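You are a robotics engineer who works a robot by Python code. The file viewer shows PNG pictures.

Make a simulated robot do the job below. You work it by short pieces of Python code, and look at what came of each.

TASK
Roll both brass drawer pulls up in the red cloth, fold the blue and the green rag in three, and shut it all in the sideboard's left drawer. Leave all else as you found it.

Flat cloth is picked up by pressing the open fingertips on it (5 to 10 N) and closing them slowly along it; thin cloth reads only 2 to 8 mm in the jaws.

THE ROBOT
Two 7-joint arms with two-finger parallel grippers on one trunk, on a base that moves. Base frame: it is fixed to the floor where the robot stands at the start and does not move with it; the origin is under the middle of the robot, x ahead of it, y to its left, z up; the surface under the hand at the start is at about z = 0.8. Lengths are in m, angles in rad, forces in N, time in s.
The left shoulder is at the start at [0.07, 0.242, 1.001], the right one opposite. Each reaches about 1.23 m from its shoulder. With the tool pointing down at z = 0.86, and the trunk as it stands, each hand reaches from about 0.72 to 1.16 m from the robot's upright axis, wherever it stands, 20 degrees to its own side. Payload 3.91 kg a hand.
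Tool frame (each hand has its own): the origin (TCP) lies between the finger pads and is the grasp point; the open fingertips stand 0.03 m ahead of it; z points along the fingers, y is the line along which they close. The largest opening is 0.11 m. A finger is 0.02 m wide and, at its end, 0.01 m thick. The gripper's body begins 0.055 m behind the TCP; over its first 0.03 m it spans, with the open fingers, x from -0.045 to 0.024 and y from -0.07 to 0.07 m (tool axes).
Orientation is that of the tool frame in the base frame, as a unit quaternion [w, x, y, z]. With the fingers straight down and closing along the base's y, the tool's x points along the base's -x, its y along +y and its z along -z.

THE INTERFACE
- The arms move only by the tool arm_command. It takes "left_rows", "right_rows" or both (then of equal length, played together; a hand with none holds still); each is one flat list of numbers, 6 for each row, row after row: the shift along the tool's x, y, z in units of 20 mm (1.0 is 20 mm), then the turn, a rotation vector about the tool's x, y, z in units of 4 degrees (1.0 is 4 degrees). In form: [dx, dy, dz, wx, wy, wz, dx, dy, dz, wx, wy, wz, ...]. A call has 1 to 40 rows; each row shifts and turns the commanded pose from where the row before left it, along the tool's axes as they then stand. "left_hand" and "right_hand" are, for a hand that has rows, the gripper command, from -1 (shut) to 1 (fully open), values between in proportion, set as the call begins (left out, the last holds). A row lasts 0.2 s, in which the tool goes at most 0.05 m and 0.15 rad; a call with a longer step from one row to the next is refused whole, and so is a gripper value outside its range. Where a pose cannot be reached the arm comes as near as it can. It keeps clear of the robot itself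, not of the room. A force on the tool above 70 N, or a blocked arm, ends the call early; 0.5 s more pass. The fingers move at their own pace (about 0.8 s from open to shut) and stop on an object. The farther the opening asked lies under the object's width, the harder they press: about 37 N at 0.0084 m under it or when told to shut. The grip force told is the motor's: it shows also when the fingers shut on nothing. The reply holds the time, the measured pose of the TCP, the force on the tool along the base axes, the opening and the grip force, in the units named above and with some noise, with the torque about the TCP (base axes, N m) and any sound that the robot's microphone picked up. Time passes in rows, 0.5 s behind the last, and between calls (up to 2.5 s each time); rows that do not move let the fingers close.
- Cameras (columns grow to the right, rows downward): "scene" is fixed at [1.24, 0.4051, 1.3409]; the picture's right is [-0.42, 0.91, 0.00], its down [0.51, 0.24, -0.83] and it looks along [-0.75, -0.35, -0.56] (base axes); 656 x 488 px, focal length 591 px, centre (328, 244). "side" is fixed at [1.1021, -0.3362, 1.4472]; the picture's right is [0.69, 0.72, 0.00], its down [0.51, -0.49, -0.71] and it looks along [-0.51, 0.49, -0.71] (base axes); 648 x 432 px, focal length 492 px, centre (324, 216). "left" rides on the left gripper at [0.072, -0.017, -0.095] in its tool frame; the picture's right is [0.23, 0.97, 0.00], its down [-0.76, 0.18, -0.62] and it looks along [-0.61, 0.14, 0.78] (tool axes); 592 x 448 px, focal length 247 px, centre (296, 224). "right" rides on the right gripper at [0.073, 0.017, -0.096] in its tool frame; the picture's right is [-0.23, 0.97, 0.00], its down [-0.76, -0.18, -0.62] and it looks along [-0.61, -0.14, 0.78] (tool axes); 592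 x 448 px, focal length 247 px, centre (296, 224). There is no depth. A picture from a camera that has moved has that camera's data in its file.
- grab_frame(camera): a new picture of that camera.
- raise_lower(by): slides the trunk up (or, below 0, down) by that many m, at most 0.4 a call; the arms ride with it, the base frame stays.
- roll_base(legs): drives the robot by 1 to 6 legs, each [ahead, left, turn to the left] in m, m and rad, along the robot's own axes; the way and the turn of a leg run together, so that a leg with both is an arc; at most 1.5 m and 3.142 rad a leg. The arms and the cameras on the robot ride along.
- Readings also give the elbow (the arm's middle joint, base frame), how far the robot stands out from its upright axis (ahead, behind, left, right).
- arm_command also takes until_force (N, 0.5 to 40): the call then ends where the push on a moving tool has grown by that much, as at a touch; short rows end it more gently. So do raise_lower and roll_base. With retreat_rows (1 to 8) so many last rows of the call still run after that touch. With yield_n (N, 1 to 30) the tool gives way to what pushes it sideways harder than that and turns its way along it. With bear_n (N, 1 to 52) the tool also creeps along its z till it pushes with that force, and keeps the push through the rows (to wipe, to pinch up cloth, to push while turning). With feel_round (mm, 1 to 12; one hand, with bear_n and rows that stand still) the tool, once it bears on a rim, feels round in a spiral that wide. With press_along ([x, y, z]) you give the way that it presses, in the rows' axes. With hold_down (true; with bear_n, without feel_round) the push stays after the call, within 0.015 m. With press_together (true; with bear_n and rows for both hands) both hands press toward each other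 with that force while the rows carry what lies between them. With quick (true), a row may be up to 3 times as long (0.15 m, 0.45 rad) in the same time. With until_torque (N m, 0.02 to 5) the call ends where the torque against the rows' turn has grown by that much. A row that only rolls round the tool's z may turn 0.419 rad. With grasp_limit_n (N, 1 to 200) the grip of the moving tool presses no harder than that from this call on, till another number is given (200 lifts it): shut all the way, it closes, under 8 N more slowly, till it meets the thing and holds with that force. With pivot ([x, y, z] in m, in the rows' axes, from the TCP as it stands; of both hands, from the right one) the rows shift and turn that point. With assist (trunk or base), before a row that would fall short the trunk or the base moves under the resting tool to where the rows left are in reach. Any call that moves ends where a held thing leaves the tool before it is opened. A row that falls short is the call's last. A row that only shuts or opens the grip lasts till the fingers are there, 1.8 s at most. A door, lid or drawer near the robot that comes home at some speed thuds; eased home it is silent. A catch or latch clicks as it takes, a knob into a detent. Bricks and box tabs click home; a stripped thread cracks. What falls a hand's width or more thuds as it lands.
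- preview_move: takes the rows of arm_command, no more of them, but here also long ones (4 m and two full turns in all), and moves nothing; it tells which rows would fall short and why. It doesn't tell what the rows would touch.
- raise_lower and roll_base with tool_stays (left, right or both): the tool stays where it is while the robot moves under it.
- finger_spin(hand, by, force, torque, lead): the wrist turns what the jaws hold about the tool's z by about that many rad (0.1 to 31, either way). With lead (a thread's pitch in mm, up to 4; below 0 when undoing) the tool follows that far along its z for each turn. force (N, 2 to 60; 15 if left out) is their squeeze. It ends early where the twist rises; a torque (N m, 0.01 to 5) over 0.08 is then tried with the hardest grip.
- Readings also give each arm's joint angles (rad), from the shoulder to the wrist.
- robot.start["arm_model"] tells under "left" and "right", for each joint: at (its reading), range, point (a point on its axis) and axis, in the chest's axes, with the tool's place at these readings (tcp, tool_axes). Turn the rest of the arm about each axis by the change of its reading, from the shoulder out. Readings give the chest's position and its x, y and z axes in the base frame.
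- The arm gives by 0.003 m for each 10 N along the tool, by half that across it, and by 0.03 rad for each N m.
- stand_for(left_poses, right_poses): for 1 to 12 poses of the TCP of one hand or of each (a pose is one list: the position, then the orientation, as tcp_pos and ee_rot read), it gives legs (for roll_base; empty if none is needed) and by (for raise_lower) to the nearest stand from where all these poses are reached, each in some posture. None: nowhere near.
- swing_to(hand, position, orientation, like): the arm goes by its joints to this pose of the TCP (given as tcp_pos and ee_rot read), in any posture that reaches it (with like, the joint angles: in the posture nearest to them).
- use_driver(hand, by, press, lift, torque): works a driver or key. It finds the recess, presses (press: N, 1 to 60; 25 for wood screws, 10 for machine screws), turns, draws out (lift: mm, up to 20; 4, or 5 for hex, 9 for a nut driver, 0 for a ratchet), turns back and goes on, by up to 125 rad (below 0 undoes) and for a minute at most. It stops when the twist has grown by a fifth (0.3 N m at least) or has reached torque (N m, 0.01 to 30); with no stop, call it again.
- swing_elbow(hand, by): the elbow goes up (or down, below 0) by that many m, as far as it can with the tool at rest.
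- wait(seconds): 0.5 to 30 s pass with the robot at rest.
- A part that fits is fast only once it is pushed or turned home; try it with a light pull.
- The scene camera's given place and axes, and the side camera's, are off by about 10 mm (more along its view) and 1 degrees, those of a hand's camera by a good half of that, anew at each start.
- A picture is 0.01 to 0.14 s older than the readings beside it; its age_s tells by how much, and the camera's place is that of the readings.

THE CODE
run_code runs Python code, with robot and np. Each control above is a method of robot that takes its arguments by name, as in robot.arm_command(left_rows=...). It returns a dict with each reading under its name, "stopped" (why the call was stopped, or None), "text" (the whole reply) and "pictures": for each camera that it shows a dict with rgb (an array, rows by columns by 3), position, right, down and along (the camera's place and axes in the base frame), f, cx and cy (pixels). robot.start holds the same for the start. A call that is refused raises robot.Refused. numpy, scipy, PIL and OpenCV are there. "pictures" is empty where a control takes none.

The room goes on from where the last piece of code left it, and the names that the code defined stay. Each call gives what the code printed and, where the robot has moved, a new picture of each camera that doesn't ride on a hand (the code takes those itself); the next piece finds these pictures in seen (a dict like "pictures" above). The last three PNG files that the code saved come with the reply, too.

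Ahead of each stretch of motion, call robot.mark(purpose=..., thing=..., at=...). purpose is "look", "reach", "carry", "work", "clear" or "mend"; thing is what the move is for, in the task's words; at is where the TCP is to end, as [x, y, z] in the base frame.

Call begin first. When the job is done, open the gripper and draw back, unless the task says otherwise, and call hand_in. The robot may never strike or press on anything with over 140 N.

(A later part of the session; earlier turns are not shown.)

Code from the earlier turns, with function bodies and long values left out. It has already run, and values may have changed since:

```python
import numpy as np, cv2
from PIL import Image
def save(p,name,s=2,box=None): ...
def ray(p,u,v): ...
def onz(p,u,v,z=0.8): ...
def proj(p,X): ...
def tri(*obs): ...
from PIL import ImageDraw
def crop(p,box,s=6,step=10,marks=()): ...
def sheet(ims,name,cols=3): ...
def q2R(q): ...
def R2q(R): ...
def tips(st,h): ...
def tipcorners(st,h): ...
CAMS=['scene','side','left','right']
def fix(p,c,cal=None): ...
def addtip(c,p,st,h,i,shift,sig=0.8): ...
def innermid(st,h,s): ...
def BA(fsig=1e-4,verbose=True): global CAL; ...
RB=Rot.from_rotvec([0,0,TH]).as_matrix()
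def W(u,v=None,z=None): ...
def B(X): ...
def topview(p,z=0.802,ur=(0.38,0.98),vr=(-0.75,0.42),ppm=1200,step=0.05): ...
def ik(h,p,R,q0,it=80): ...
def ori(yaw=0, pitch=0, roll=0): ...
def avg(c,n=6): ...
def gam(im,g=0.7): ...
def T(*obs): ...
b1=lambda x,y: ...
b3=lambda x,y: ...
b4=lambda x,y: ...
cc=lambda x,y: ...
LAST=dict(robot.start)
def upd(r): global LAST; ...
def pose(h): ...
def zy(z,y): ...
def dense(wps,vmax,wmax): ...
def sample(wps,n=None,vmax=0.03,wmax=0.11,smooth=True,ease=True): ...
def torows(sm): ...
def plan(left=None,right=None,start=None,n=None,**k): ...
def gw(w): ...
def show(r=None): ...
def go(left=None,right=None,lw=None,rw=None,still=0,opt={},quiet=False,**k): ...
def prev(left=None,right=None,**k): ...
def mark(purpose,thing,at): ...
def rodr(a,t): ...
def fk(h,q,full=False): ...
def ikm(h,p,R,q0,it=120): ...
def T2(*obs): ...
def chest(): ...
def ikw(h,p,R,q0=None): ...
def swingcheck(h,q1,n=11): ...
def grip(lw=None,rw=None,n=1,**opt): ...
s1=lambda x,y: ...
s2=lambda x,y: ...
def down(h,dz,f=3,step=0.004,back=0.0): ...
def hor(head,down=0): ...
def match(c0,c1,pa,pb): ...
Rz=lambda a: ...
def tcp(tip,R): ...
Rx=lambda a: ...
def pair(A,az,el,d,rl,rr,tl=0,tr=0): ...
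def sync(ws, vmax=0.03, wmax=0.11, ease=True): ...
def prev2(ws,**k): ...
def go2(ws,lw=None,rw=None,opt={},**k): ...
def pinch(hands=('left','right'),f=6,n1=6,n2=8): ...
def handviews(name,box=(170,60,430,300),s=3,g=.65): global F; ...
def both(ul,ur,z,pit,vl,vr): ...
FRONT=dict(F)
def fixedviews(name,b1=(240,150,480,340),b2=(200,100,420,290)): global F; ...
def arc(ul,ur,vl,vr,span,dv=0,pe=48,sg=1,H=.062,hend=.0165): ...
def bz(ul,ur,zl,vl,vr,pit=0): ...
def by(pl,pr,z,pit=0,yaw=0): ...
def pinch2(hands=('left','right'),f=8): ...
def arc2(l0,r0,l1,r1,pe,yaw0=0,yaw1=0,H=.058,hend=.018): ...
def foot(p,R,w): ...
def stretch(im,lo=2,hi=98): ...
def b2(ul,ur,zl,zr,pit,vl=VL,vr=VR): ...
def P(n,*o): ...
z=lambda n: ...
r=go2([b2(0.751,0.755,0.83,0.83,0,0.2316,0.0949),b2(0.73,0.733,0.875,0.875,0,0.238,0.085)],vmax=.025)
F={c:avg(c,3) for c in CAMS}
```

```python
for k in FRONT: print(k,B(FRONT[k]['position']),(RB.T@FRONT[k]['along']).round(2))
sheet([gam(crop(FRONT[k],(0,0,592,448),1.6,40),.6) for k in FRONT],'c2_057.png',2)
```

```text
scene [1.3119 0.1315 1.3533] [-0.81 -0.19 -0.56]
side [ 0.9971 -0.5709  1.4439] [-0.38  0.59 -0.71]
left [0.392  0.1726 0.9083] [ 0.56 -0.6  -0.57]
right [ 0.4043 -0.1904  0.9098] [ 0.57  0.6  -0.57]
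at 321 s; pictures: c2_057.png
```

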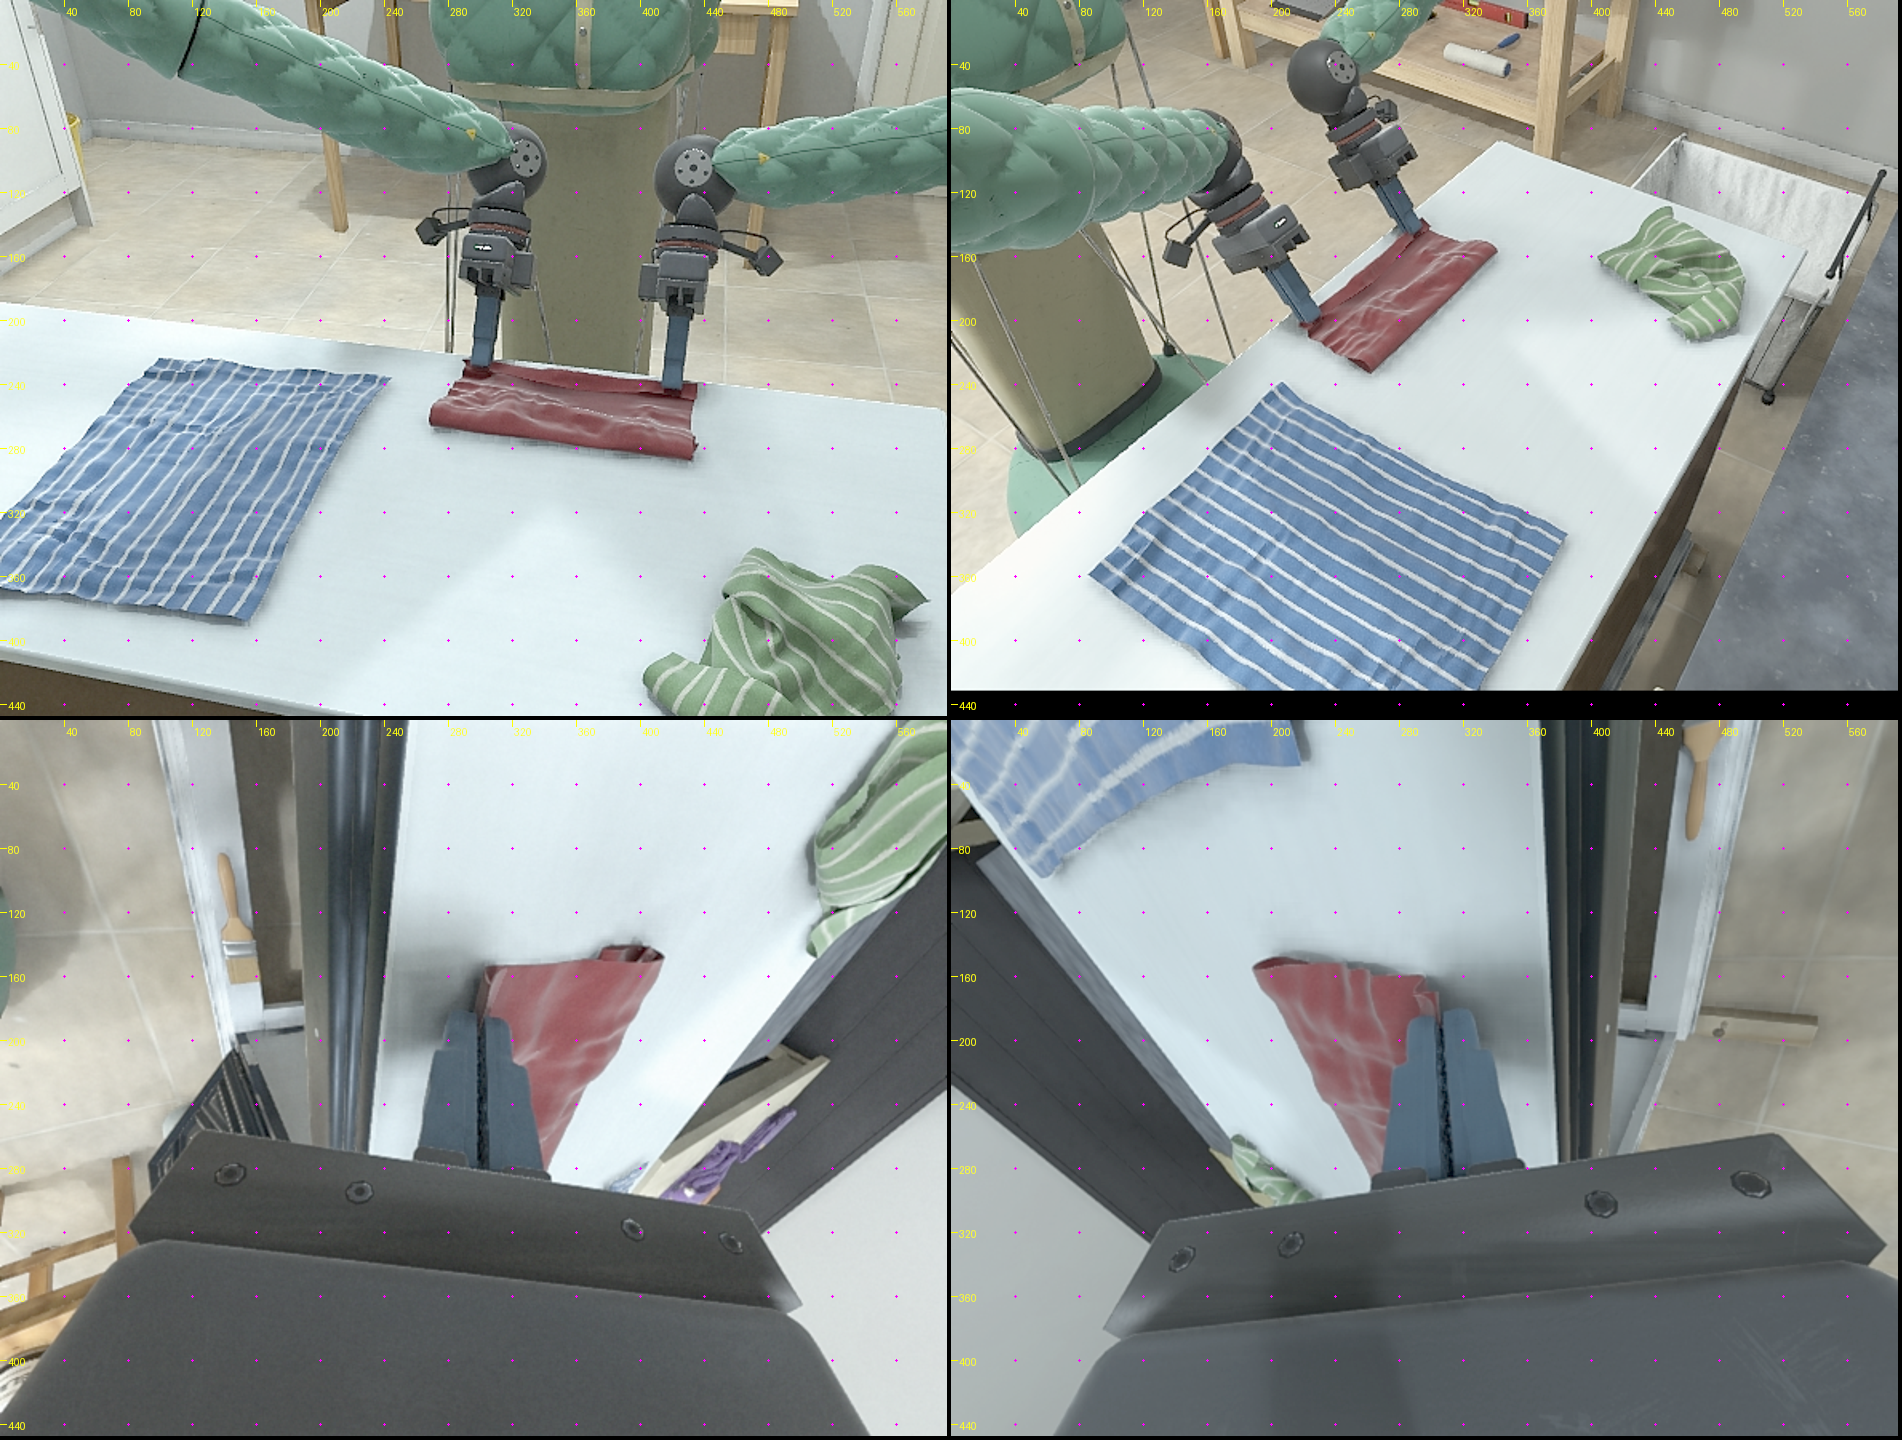

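```python
mark('reach',"sideboard's left drawer",(0.40,0.338,0.905))
r=upd(robot.roll_base(legs=[[-0.33,0.10,-0.007]]));show(r)
print(B(np.array(LAST['robot x, y, heading'])*[1,1,0]),LAST['robot x, y, heading'])
F={c:avg(c,3) for c in CAMS}
sheet([gam(crop(F[k],(0,0,592,300),1.65,40),.55) for k in('left','right')],'c2_058.png',2)
```

```text
left p [0.4049 0.3236 0.9051] z [ 0. -0. -1.] y [ 1.   -0.02  0.  ] F [-0.2  0.4 -0.3] w 0.0403 g 0.0 q [ 1.45  0.98 -1.72  1.75  1.44 -1.33 -0.78] elb [0.03 0.64 1.22]
right p [0.4035 0.1705 0.9047] z [ 0.   -0.01 -1.  ] y [-1.    0.03 -0.  ] F [0.4 0.5 0.2] w 0.0403 g 0.0 q [ 1.63  0.06 -1.97  1.4   1.69 -1.19 -0.25] elb [ 0.23 -0.27  1.29]
[-0.3808 -0.0189  0.    ] [-0.3674, -0.1018, 0.203]
at 323 s; pictures: scene, side, c2_058.png
```

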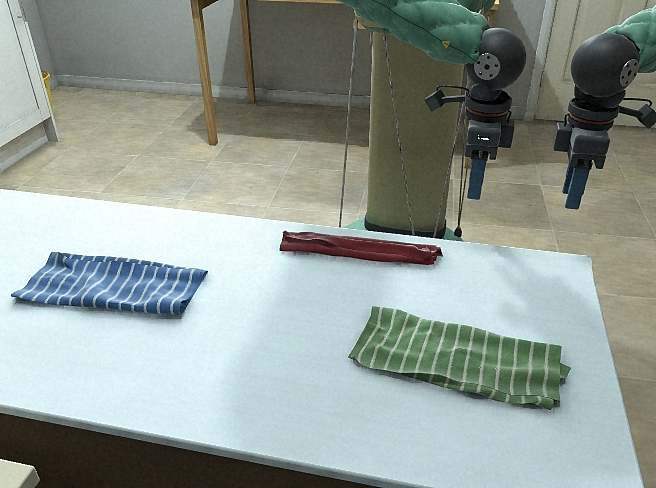

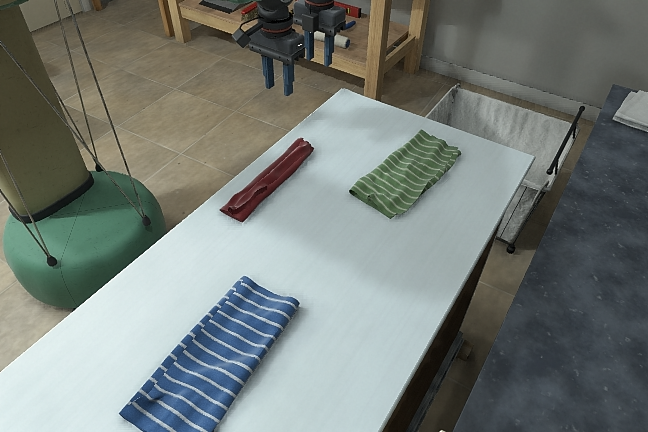

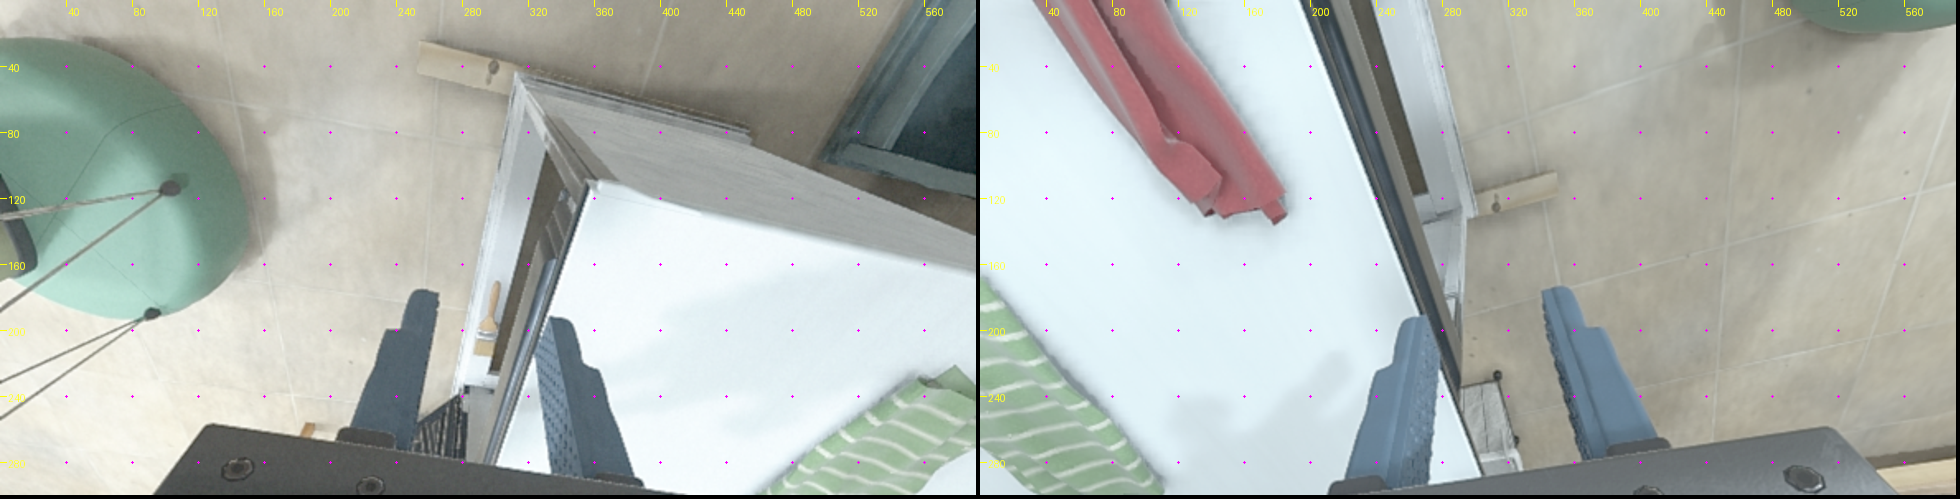

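```python
sheet([gam(crop(F['left'],(260,20,400,290),3.6,20),.5),gam(crop(F['right'],(180,0,320,280),3.5,20),.5)],'c2_059.png',2)
w=[((0.33,0.07,0.87),ori(90,30)),((0.25,-0.06,0.76),ori(90,72))]
prev(right=w)
for pit,u,z in[(72,.25,.76),(90,.3,.72),(90,.42,.72),(90,.12,.72),(70,.12,.72)]:
    try: print(pit,u,z,ikw('right',(u,-0.04,z),ori(90,pit)))
    except Exception as e: print(e)
```

```text
13 rows: every row is in reach
72 0.25 0.76 (array([ 0.4814,  0.5493, -1.3216,  1.9926, -0.6484, -1.3129, -0.0875]), np.float64(1.5556010163645957e-16), np.float64(0.5206987150579063), np.int64(4))
90 0.3 0.72 (array([ 0.4381,  0.485 , -1.2962,  1.7472, -1.0768, -1.1817,  0.162 ]), np.float64(3.6027659655878025e-16), np.float64(0.7661085816851356), np.int64(4))
90 0.42 0.72 (array([ 0.6488,  0.4299, -1.3888,  1.5339, -0.9514, -1.1297,  0.2764]), np.float64(9.615945047727232e-17), np.float64(0.8313099518961994), np.int64(2))
90 0.12 0.72 (array([ 0.0754,  0.5143, -1.1796,  1.9688, -1.3351, -1.1884,  0.0626]), np.float64(1.4484009698741915e-16), np.float64(0.5444374103178073), np.int64(4))
70 0.12 0.72 (array([ 0.1531,  0.5422, -1.2121,  2.0881, -0.8638, -1.2843, -0.1603]), np.float64(1.5109488278176348e-16), np.float64(0.4251467299028193), np.int64(4))
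at 323 s; pictures: scene, side, c2_059.png
```

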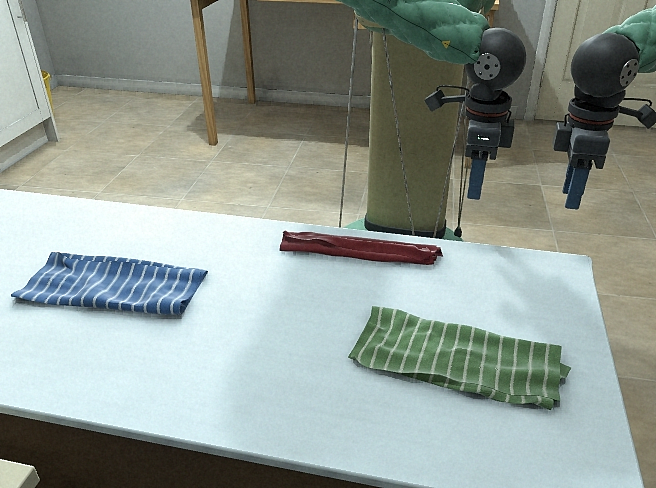

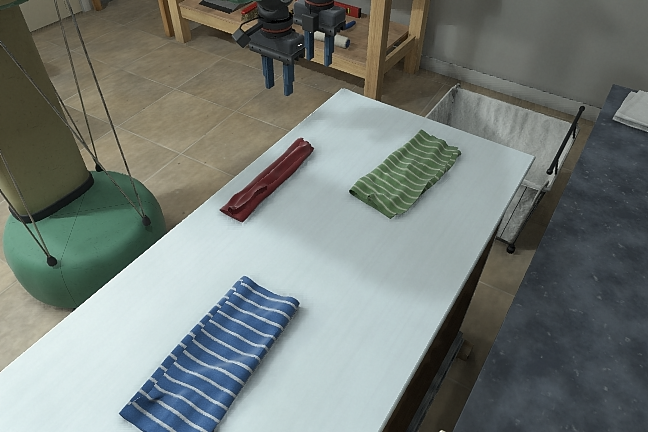

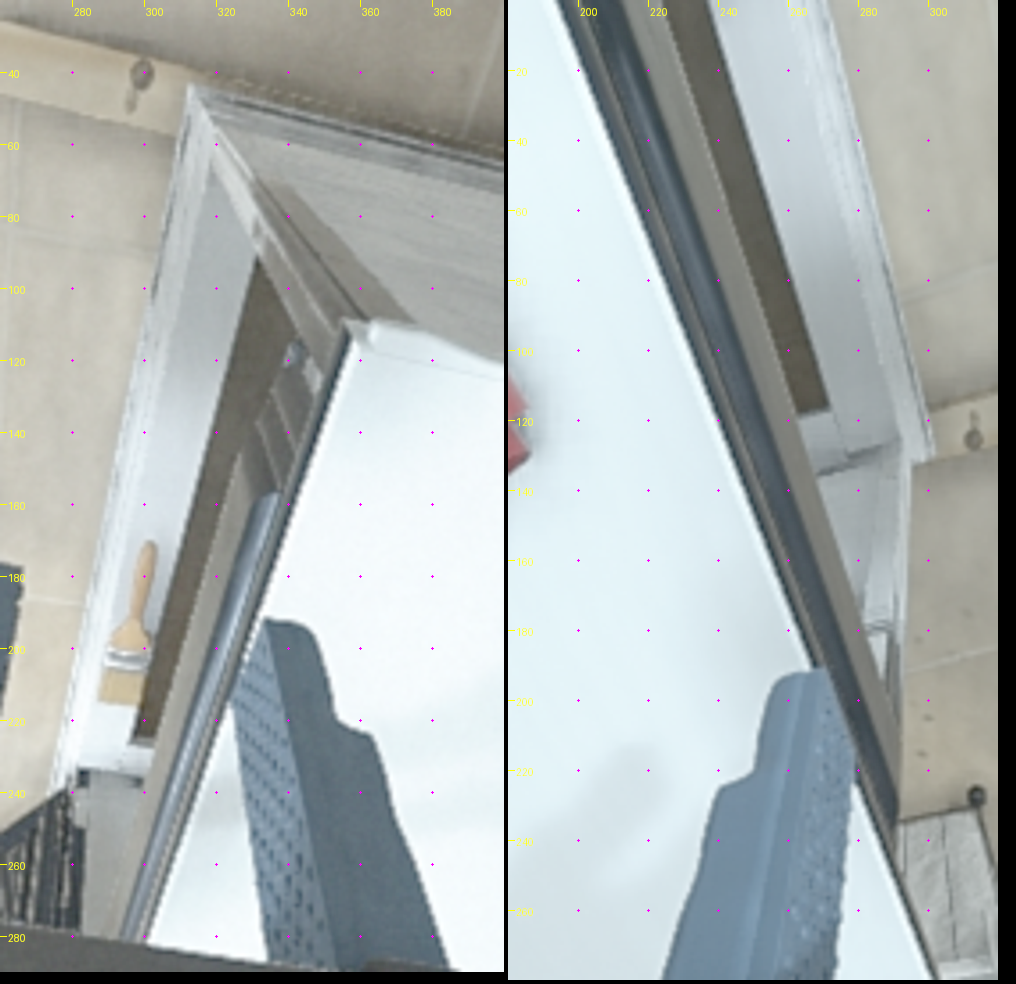

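```python
mark('reach',"sideboard's left drawer",(0.25,-0.06,0.76))
r=go(right=w,rw=0.05,vmax=.035,wmax=.13)
F={c:avg(c,4) for c in CAMS}
im=gam(Image.fromarray(F['right']['rgb']),.6).rotate(90,expand=True);im.resize((im.width*2,im.height*2),Image.BICUBIC).save('c2_060.png')
```

```text
rows 11
left p [0.4058 0.3228 0.9045] z [ 0. -0. -1.] y [ 1.   -0.02  0.  ] F [-0.4  0.4 -0.1] w 0.0403 g 0.1 q [ 1.44  0.98 -1.72  1.74  1.45 -1.33 -0.79] elb [0.03 0.64 1.22]
right p [ 0.2515 -0.0614  0.758 ] z [ 0.95  0.   -0.31] y [-0.31 -0.   -0.95] F [ 2.2  0.8 -1.7] w 0.0504 g 0.1 q [ 1.21  0.47 -2.17  2.02 -0.32 -1.63  0.53] elb [ 0.14 -0.49  1.07]
  > right joints allow a turn about the tool's z of: [4.014, -3.84]
at 327 s; pictures: scene, side, c2_060.png
```

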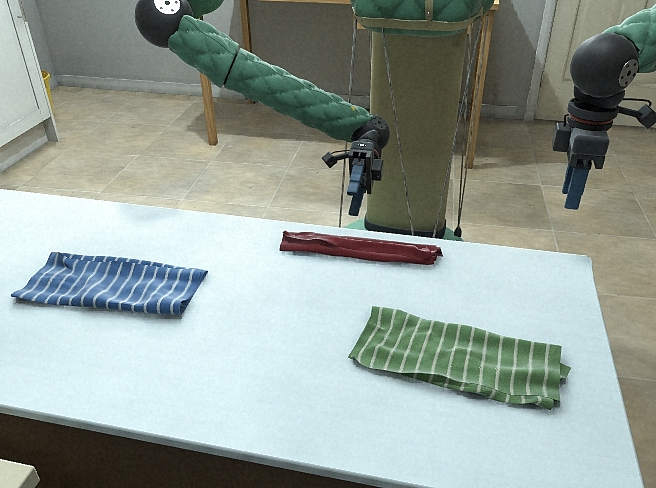

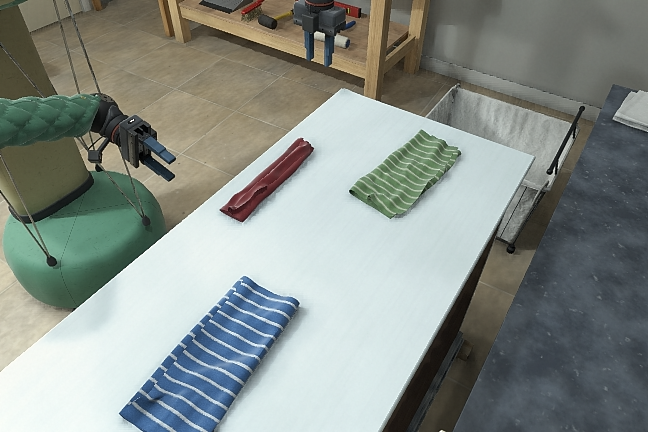

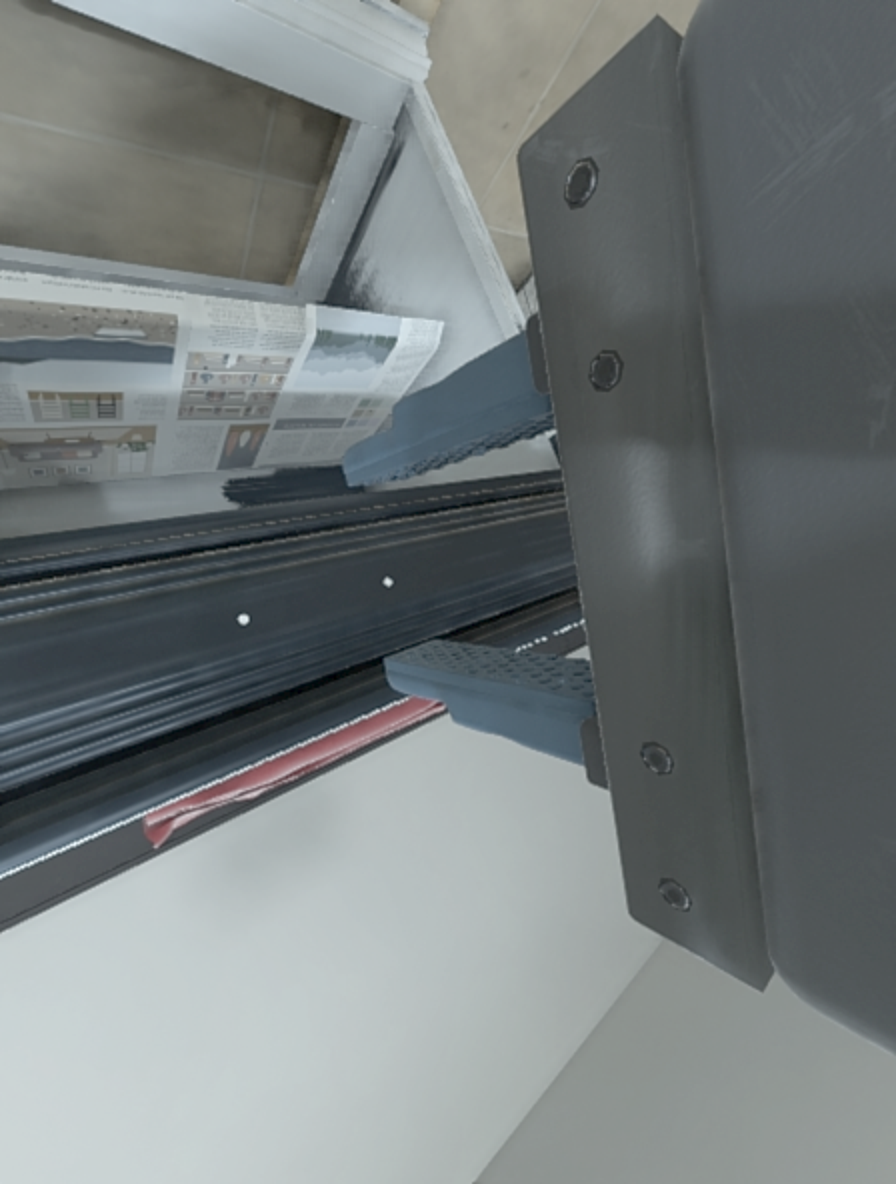

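```python
def frontview(p,u=0.47,vr=(-0.45,0.40),zr=(0.45,0.85),ppm=2000,step=0.05):
    zs=np.arange(zr[1],zr[0],-1/ppm);vs=np.arange(vr[1],vr[0],-1/ppm)
    V,Z=np.meshgrid(vs,zs);X=np.stack([np.full_like(V,u),V,Z],-1)@RB.T-p['position']
    w=X@p['along'];w=np.where(w>1e-3,w,1e-6)
    mx=(p['cx']+p['f']*(X@p['right'])/w-.5).astype(np.float32);my=(p['cy']+p['f']*(X@p['down'])/w-.5).astype(np.float32)
    im=Image.fromarray(cv2.remap(np.asarray(p['rgb']).astype(np.uint8),np.clip(mx,-9,2000),np.clip(my,-9,2000),cv2.INTER_CUBIC));im=gam(im,.55);d=ImageDraw.Draw(im)
    for z in np.arange(np.ceil(zr[0]/step)*step,zr[1],step):
        Y=(zr[1]-z)*ppm;d.text((2,Y-5),'%.2f'%z,fill=(255,0,255))
        for v in np.arange(np.ceil(vr[0]/step)*step,vr[1],step):
            Xx=(vr[1]-v)*ppm;d.line([(Xx-3,Y),(Xx+3,Y)],fill=(255,0,255));d.line([(Xx,Y-3),(Xx,Y+3)],fill=(255,0,255))
    for v in np.arange(np.ceil(vr[0]/step)*step,vr[1],step): d.text(((vr[1]-v)*ppm-12,2),'%.2f'%v,fill=(255,0,255))
    return im
F['right']=avg('right',10);FR1=F['right']
print(B(FR1['position']))
frontview(FR1,0.47,(-0.25,0.40),(0.45,0.85),2400).save('c2_061.png')
gam(crop(FR1,(130,0,420,300),4.2,20),.5).save('c2_062.png')
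```

```text
[ 0.1543 -0.1402  0.7776]
at 327 s; pictures: c2_061.png, c2_062.png
```

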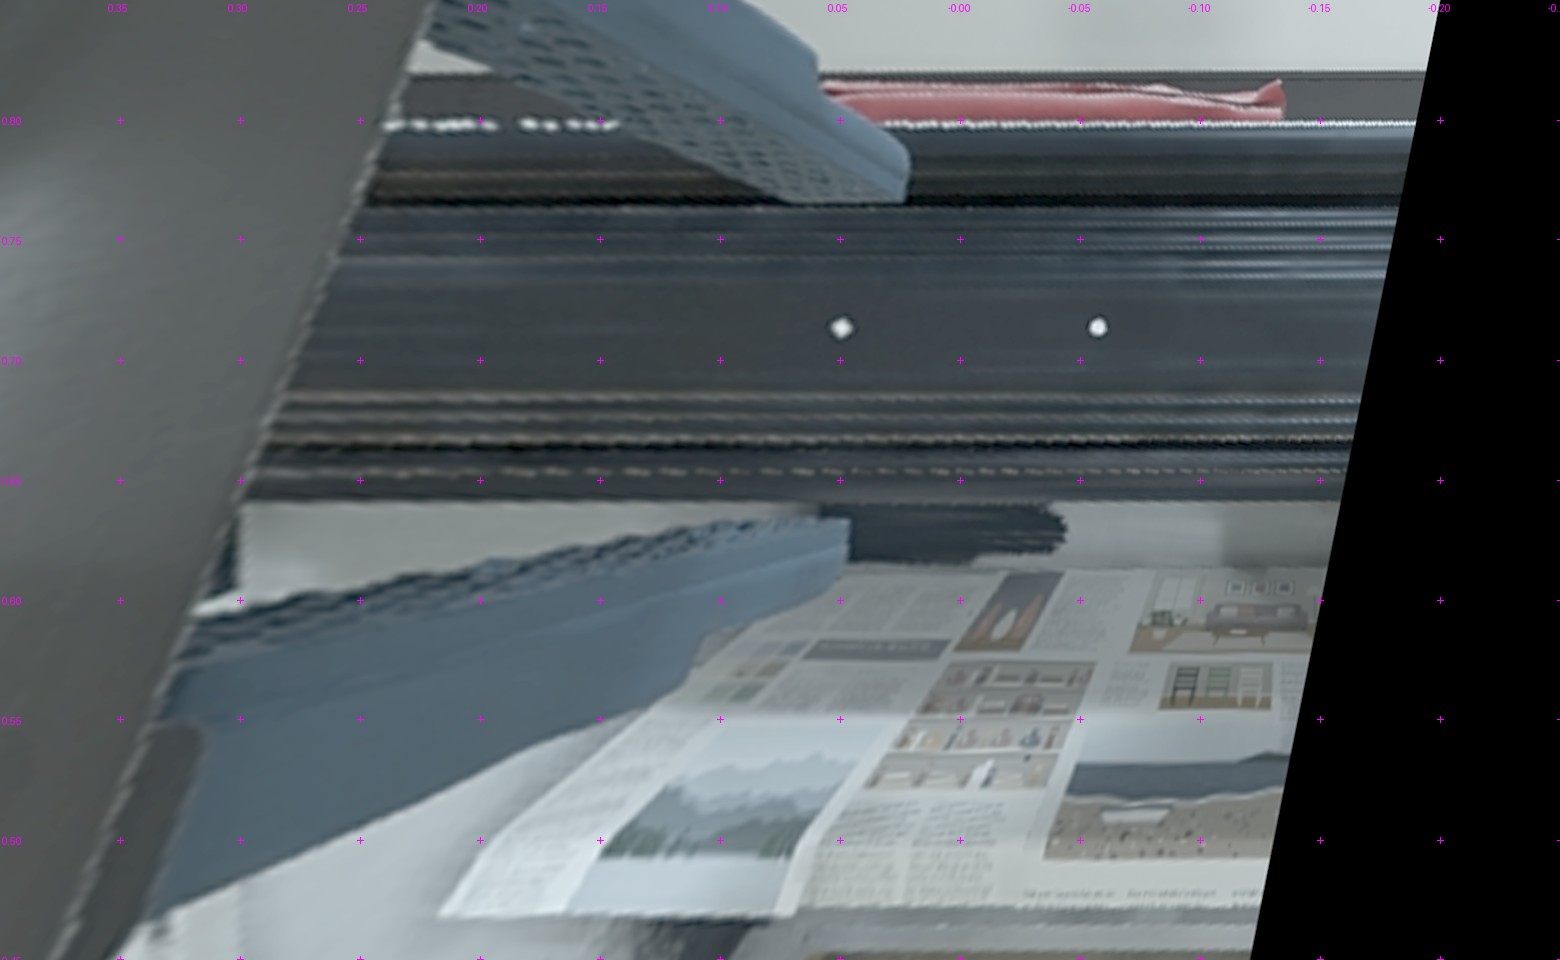

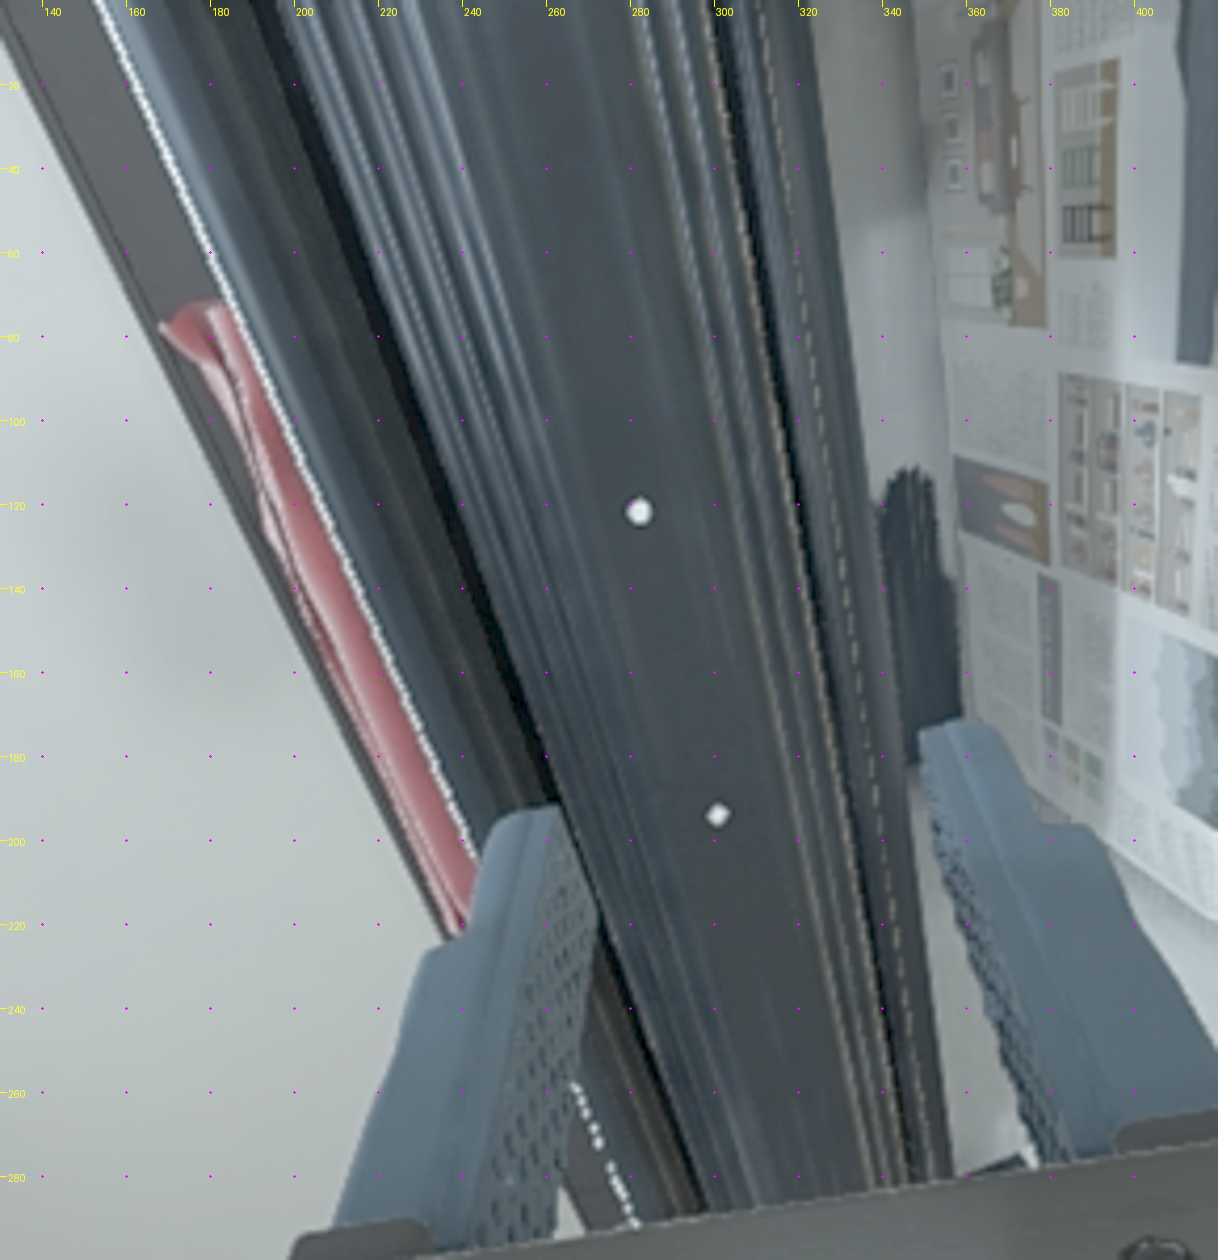

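```python
FL1=avg('left',10)
ims=[frontview(p,0.47,vr,(0.58,0.82),2400,0.02) for p,vr in[(FRONT['left'],(-0.16,0.20)),(FRONT['right'],(-0.16,0.20)),(FL1,(0.0,0.36)),(FR1,(-0.16,0.20))]]
sheet(ims,'c2_063.png',2)
print(B(FL1['position']))
```

```text
[0.3888 0.4044 1.0073]
at 327 s; pictures: c2_063.png
```

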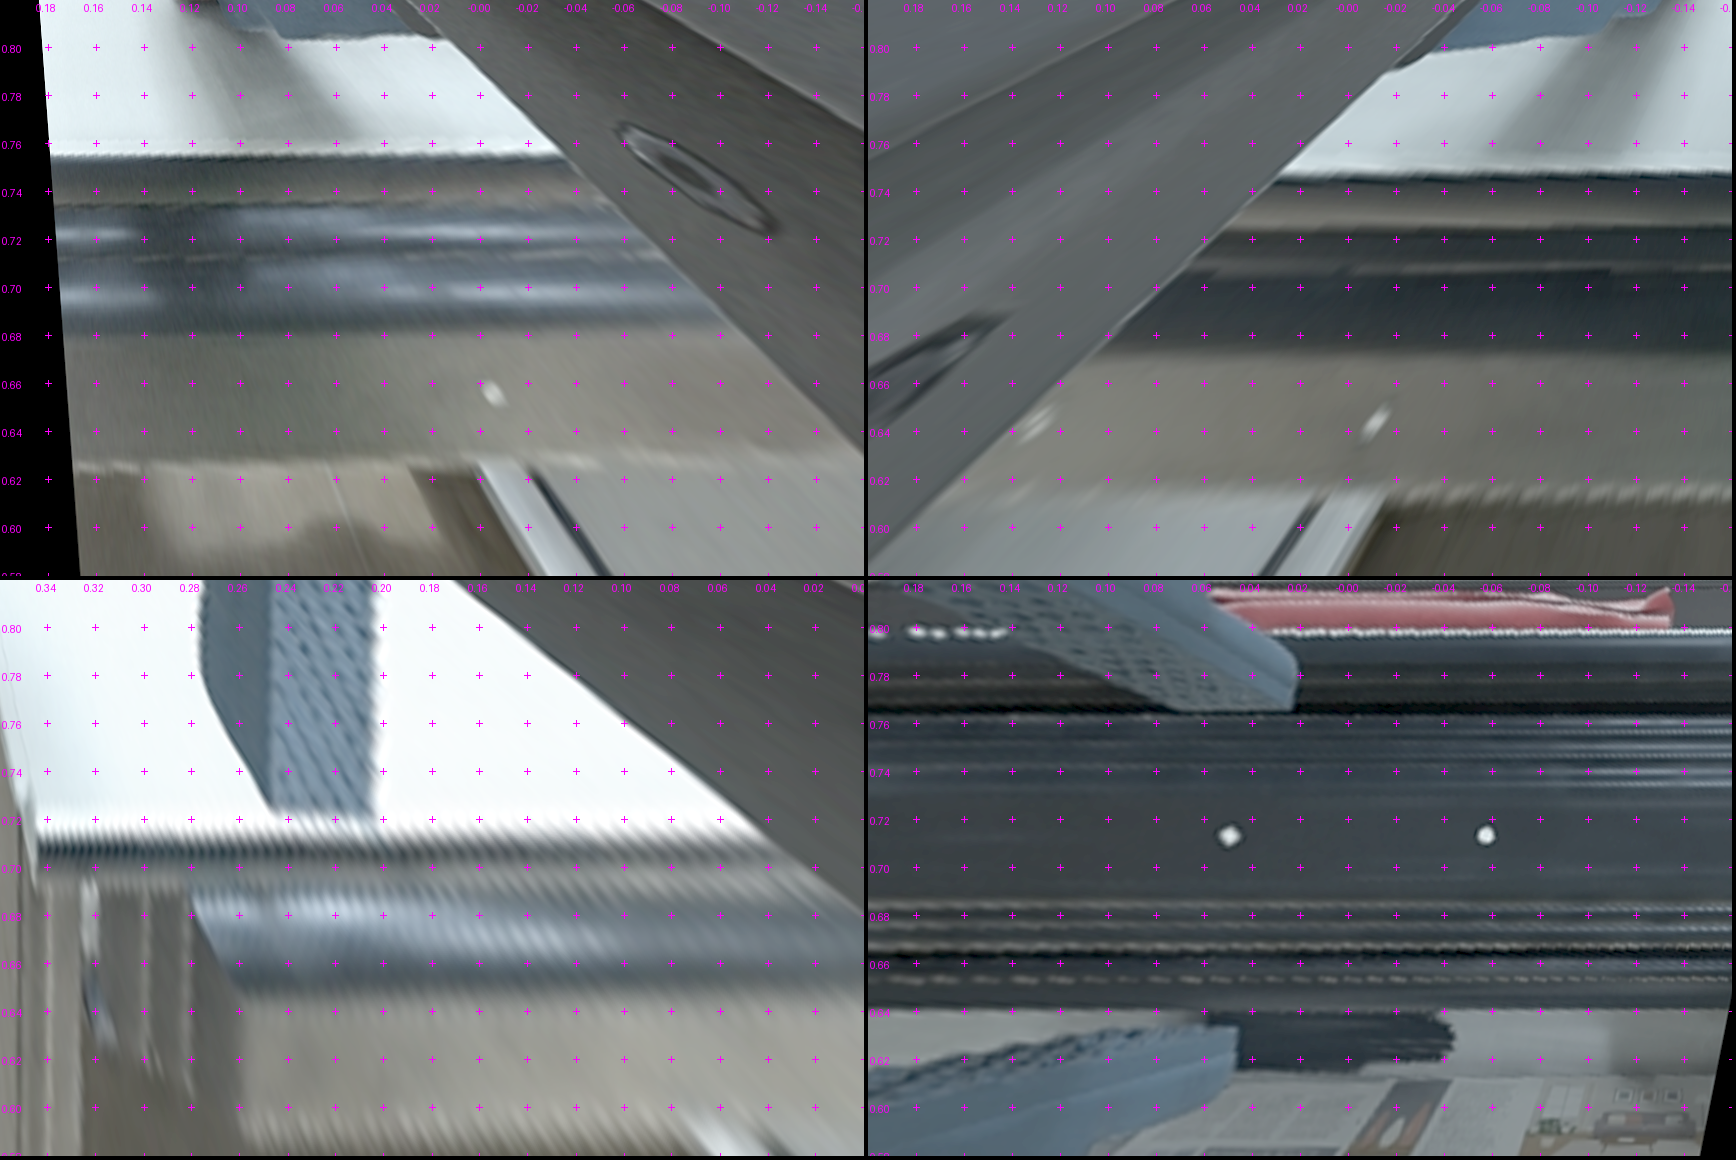

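```python
FL1=avg('left',20)
sheet([stretch(gam(crop(FL1,(300,90,375,200),10,10),.6),1,75),gam(crop(FR1,(330,100,592,320),4,20),.6)],'c2_064.png',2)
```

```text
at 327 s; pictures: none, as the robot has not moved
```

```python
sheet([stretch(gam(crop(FL1,(300,90,375,200),9,10),.6),1,75),gam(crop(FR1,(340,100,592,320),3.6,20),.6)],'c2_065.png',2)
```

```text
at 327 s; pictures: c2_065.png
```

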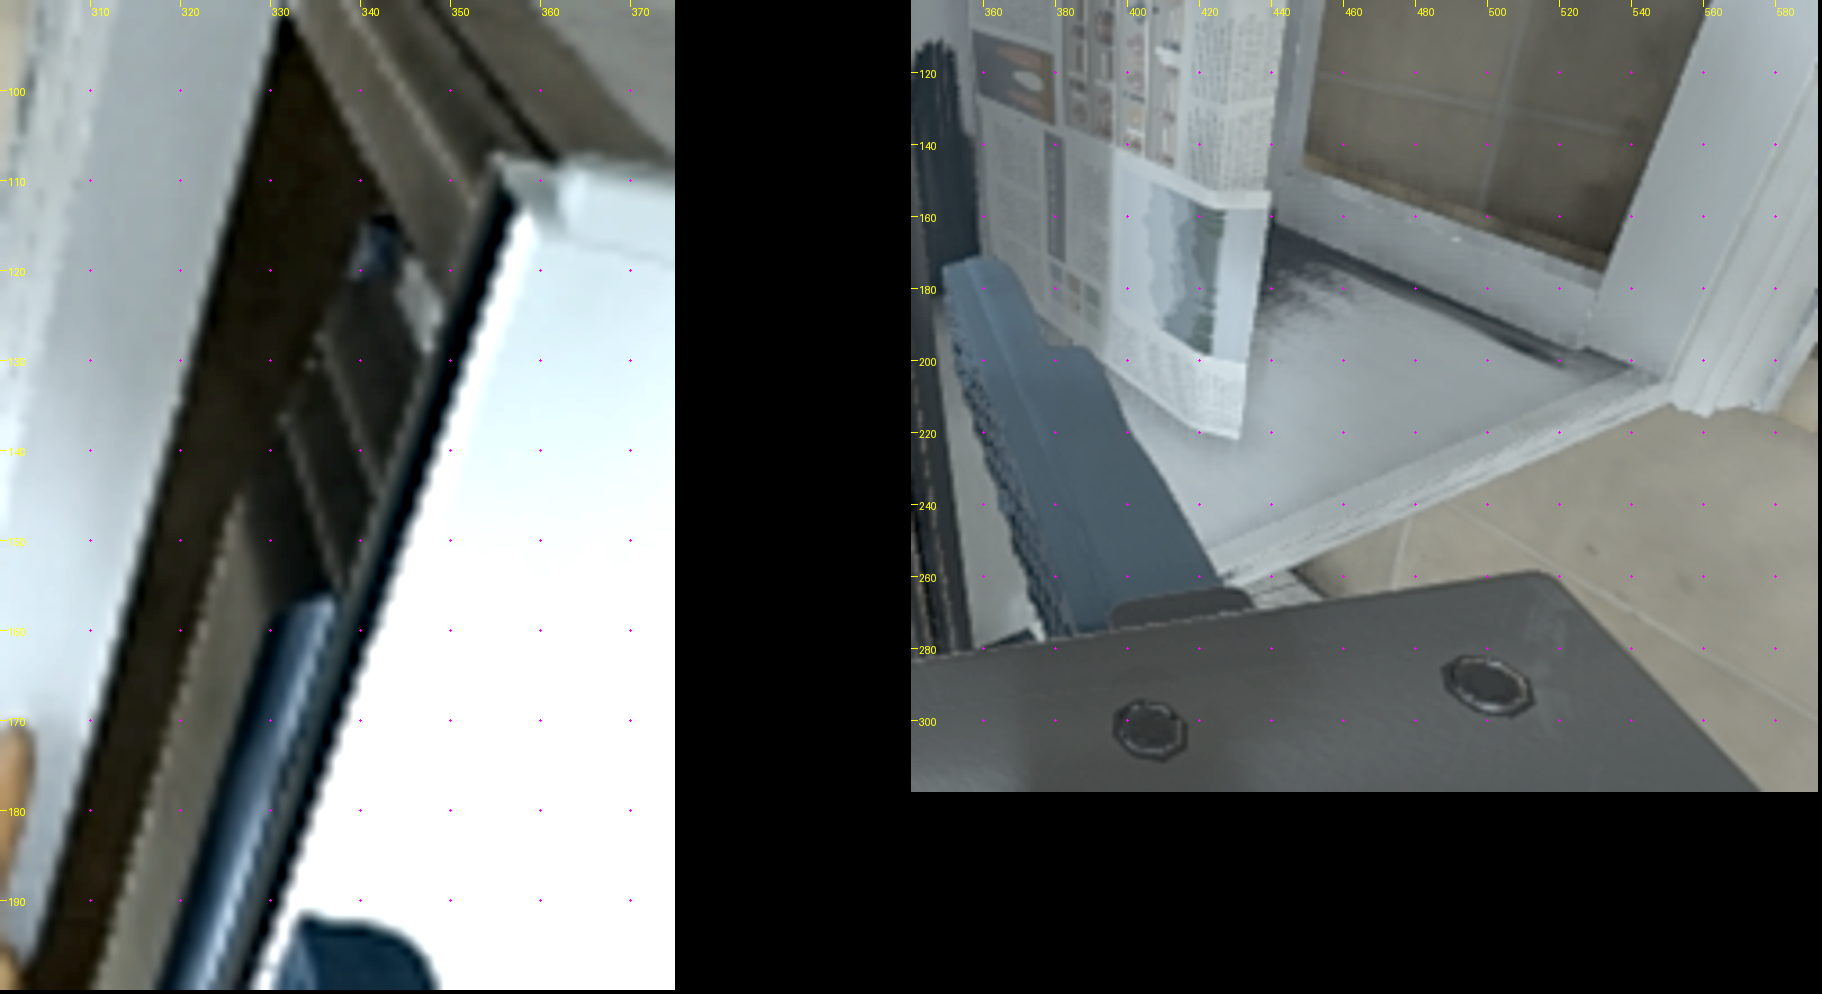

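```python
w=[((0.30,-0.05,0.66),ori(90,84)),((0.365,-0.03,0.585),ori(90,94))]
prev(right=w)
mark('look',"sideboard's left drawer",(0.365,-0.03,0.585))
r=go(right=w,vmax=.03,wmax=.13)
FR2=avg('right',12);print(B(FR2['position']))
im=gam(Image.fromarray(FR2['rgb']),.5).crop((0,0,592,310)).rotate(-90,expand=True);im.resize((im.width*3,im.height*3),Image.BICUBIC).save('c2_066.png')
frontview(FR2,0.47,(-0.14,0.30),(0.42,0.85),2600,0.02).save('c2_067.png')
```

```text
8 rows: every row is in reach
rows 8
left p [0.4056 0.3228 0.9046] z [ 0. -0. -1.] y [ 1.   -0.02  0.  ] F [-0.2  0.3 -0.1] w 0.0403 g 0.0 q [ 1.45  0.98 -1.72  1.74  1.45 -1.33 -0.78] elb [0.03 0.64 1.22]
right p [ 0.3646 -0.0293  0.5854] z [ 1.   -0.    0.07] y [ 0.07  0.   -1.  ] F [ 3.   0.5 -2.5] w 0.0504 g 0.1 q [ 0.96  0.24 -2.17  1.3  -0.69 -1.56  0.79] elb [ 0.11 -0.37  0.94]
  > right joints allow a turn about the tool's z of: [2.443, -4.014]
[ 0.267  -0.108   0.5676]
at 329 s; pictures: scene, side, c2_066.png, c2_067.png
```

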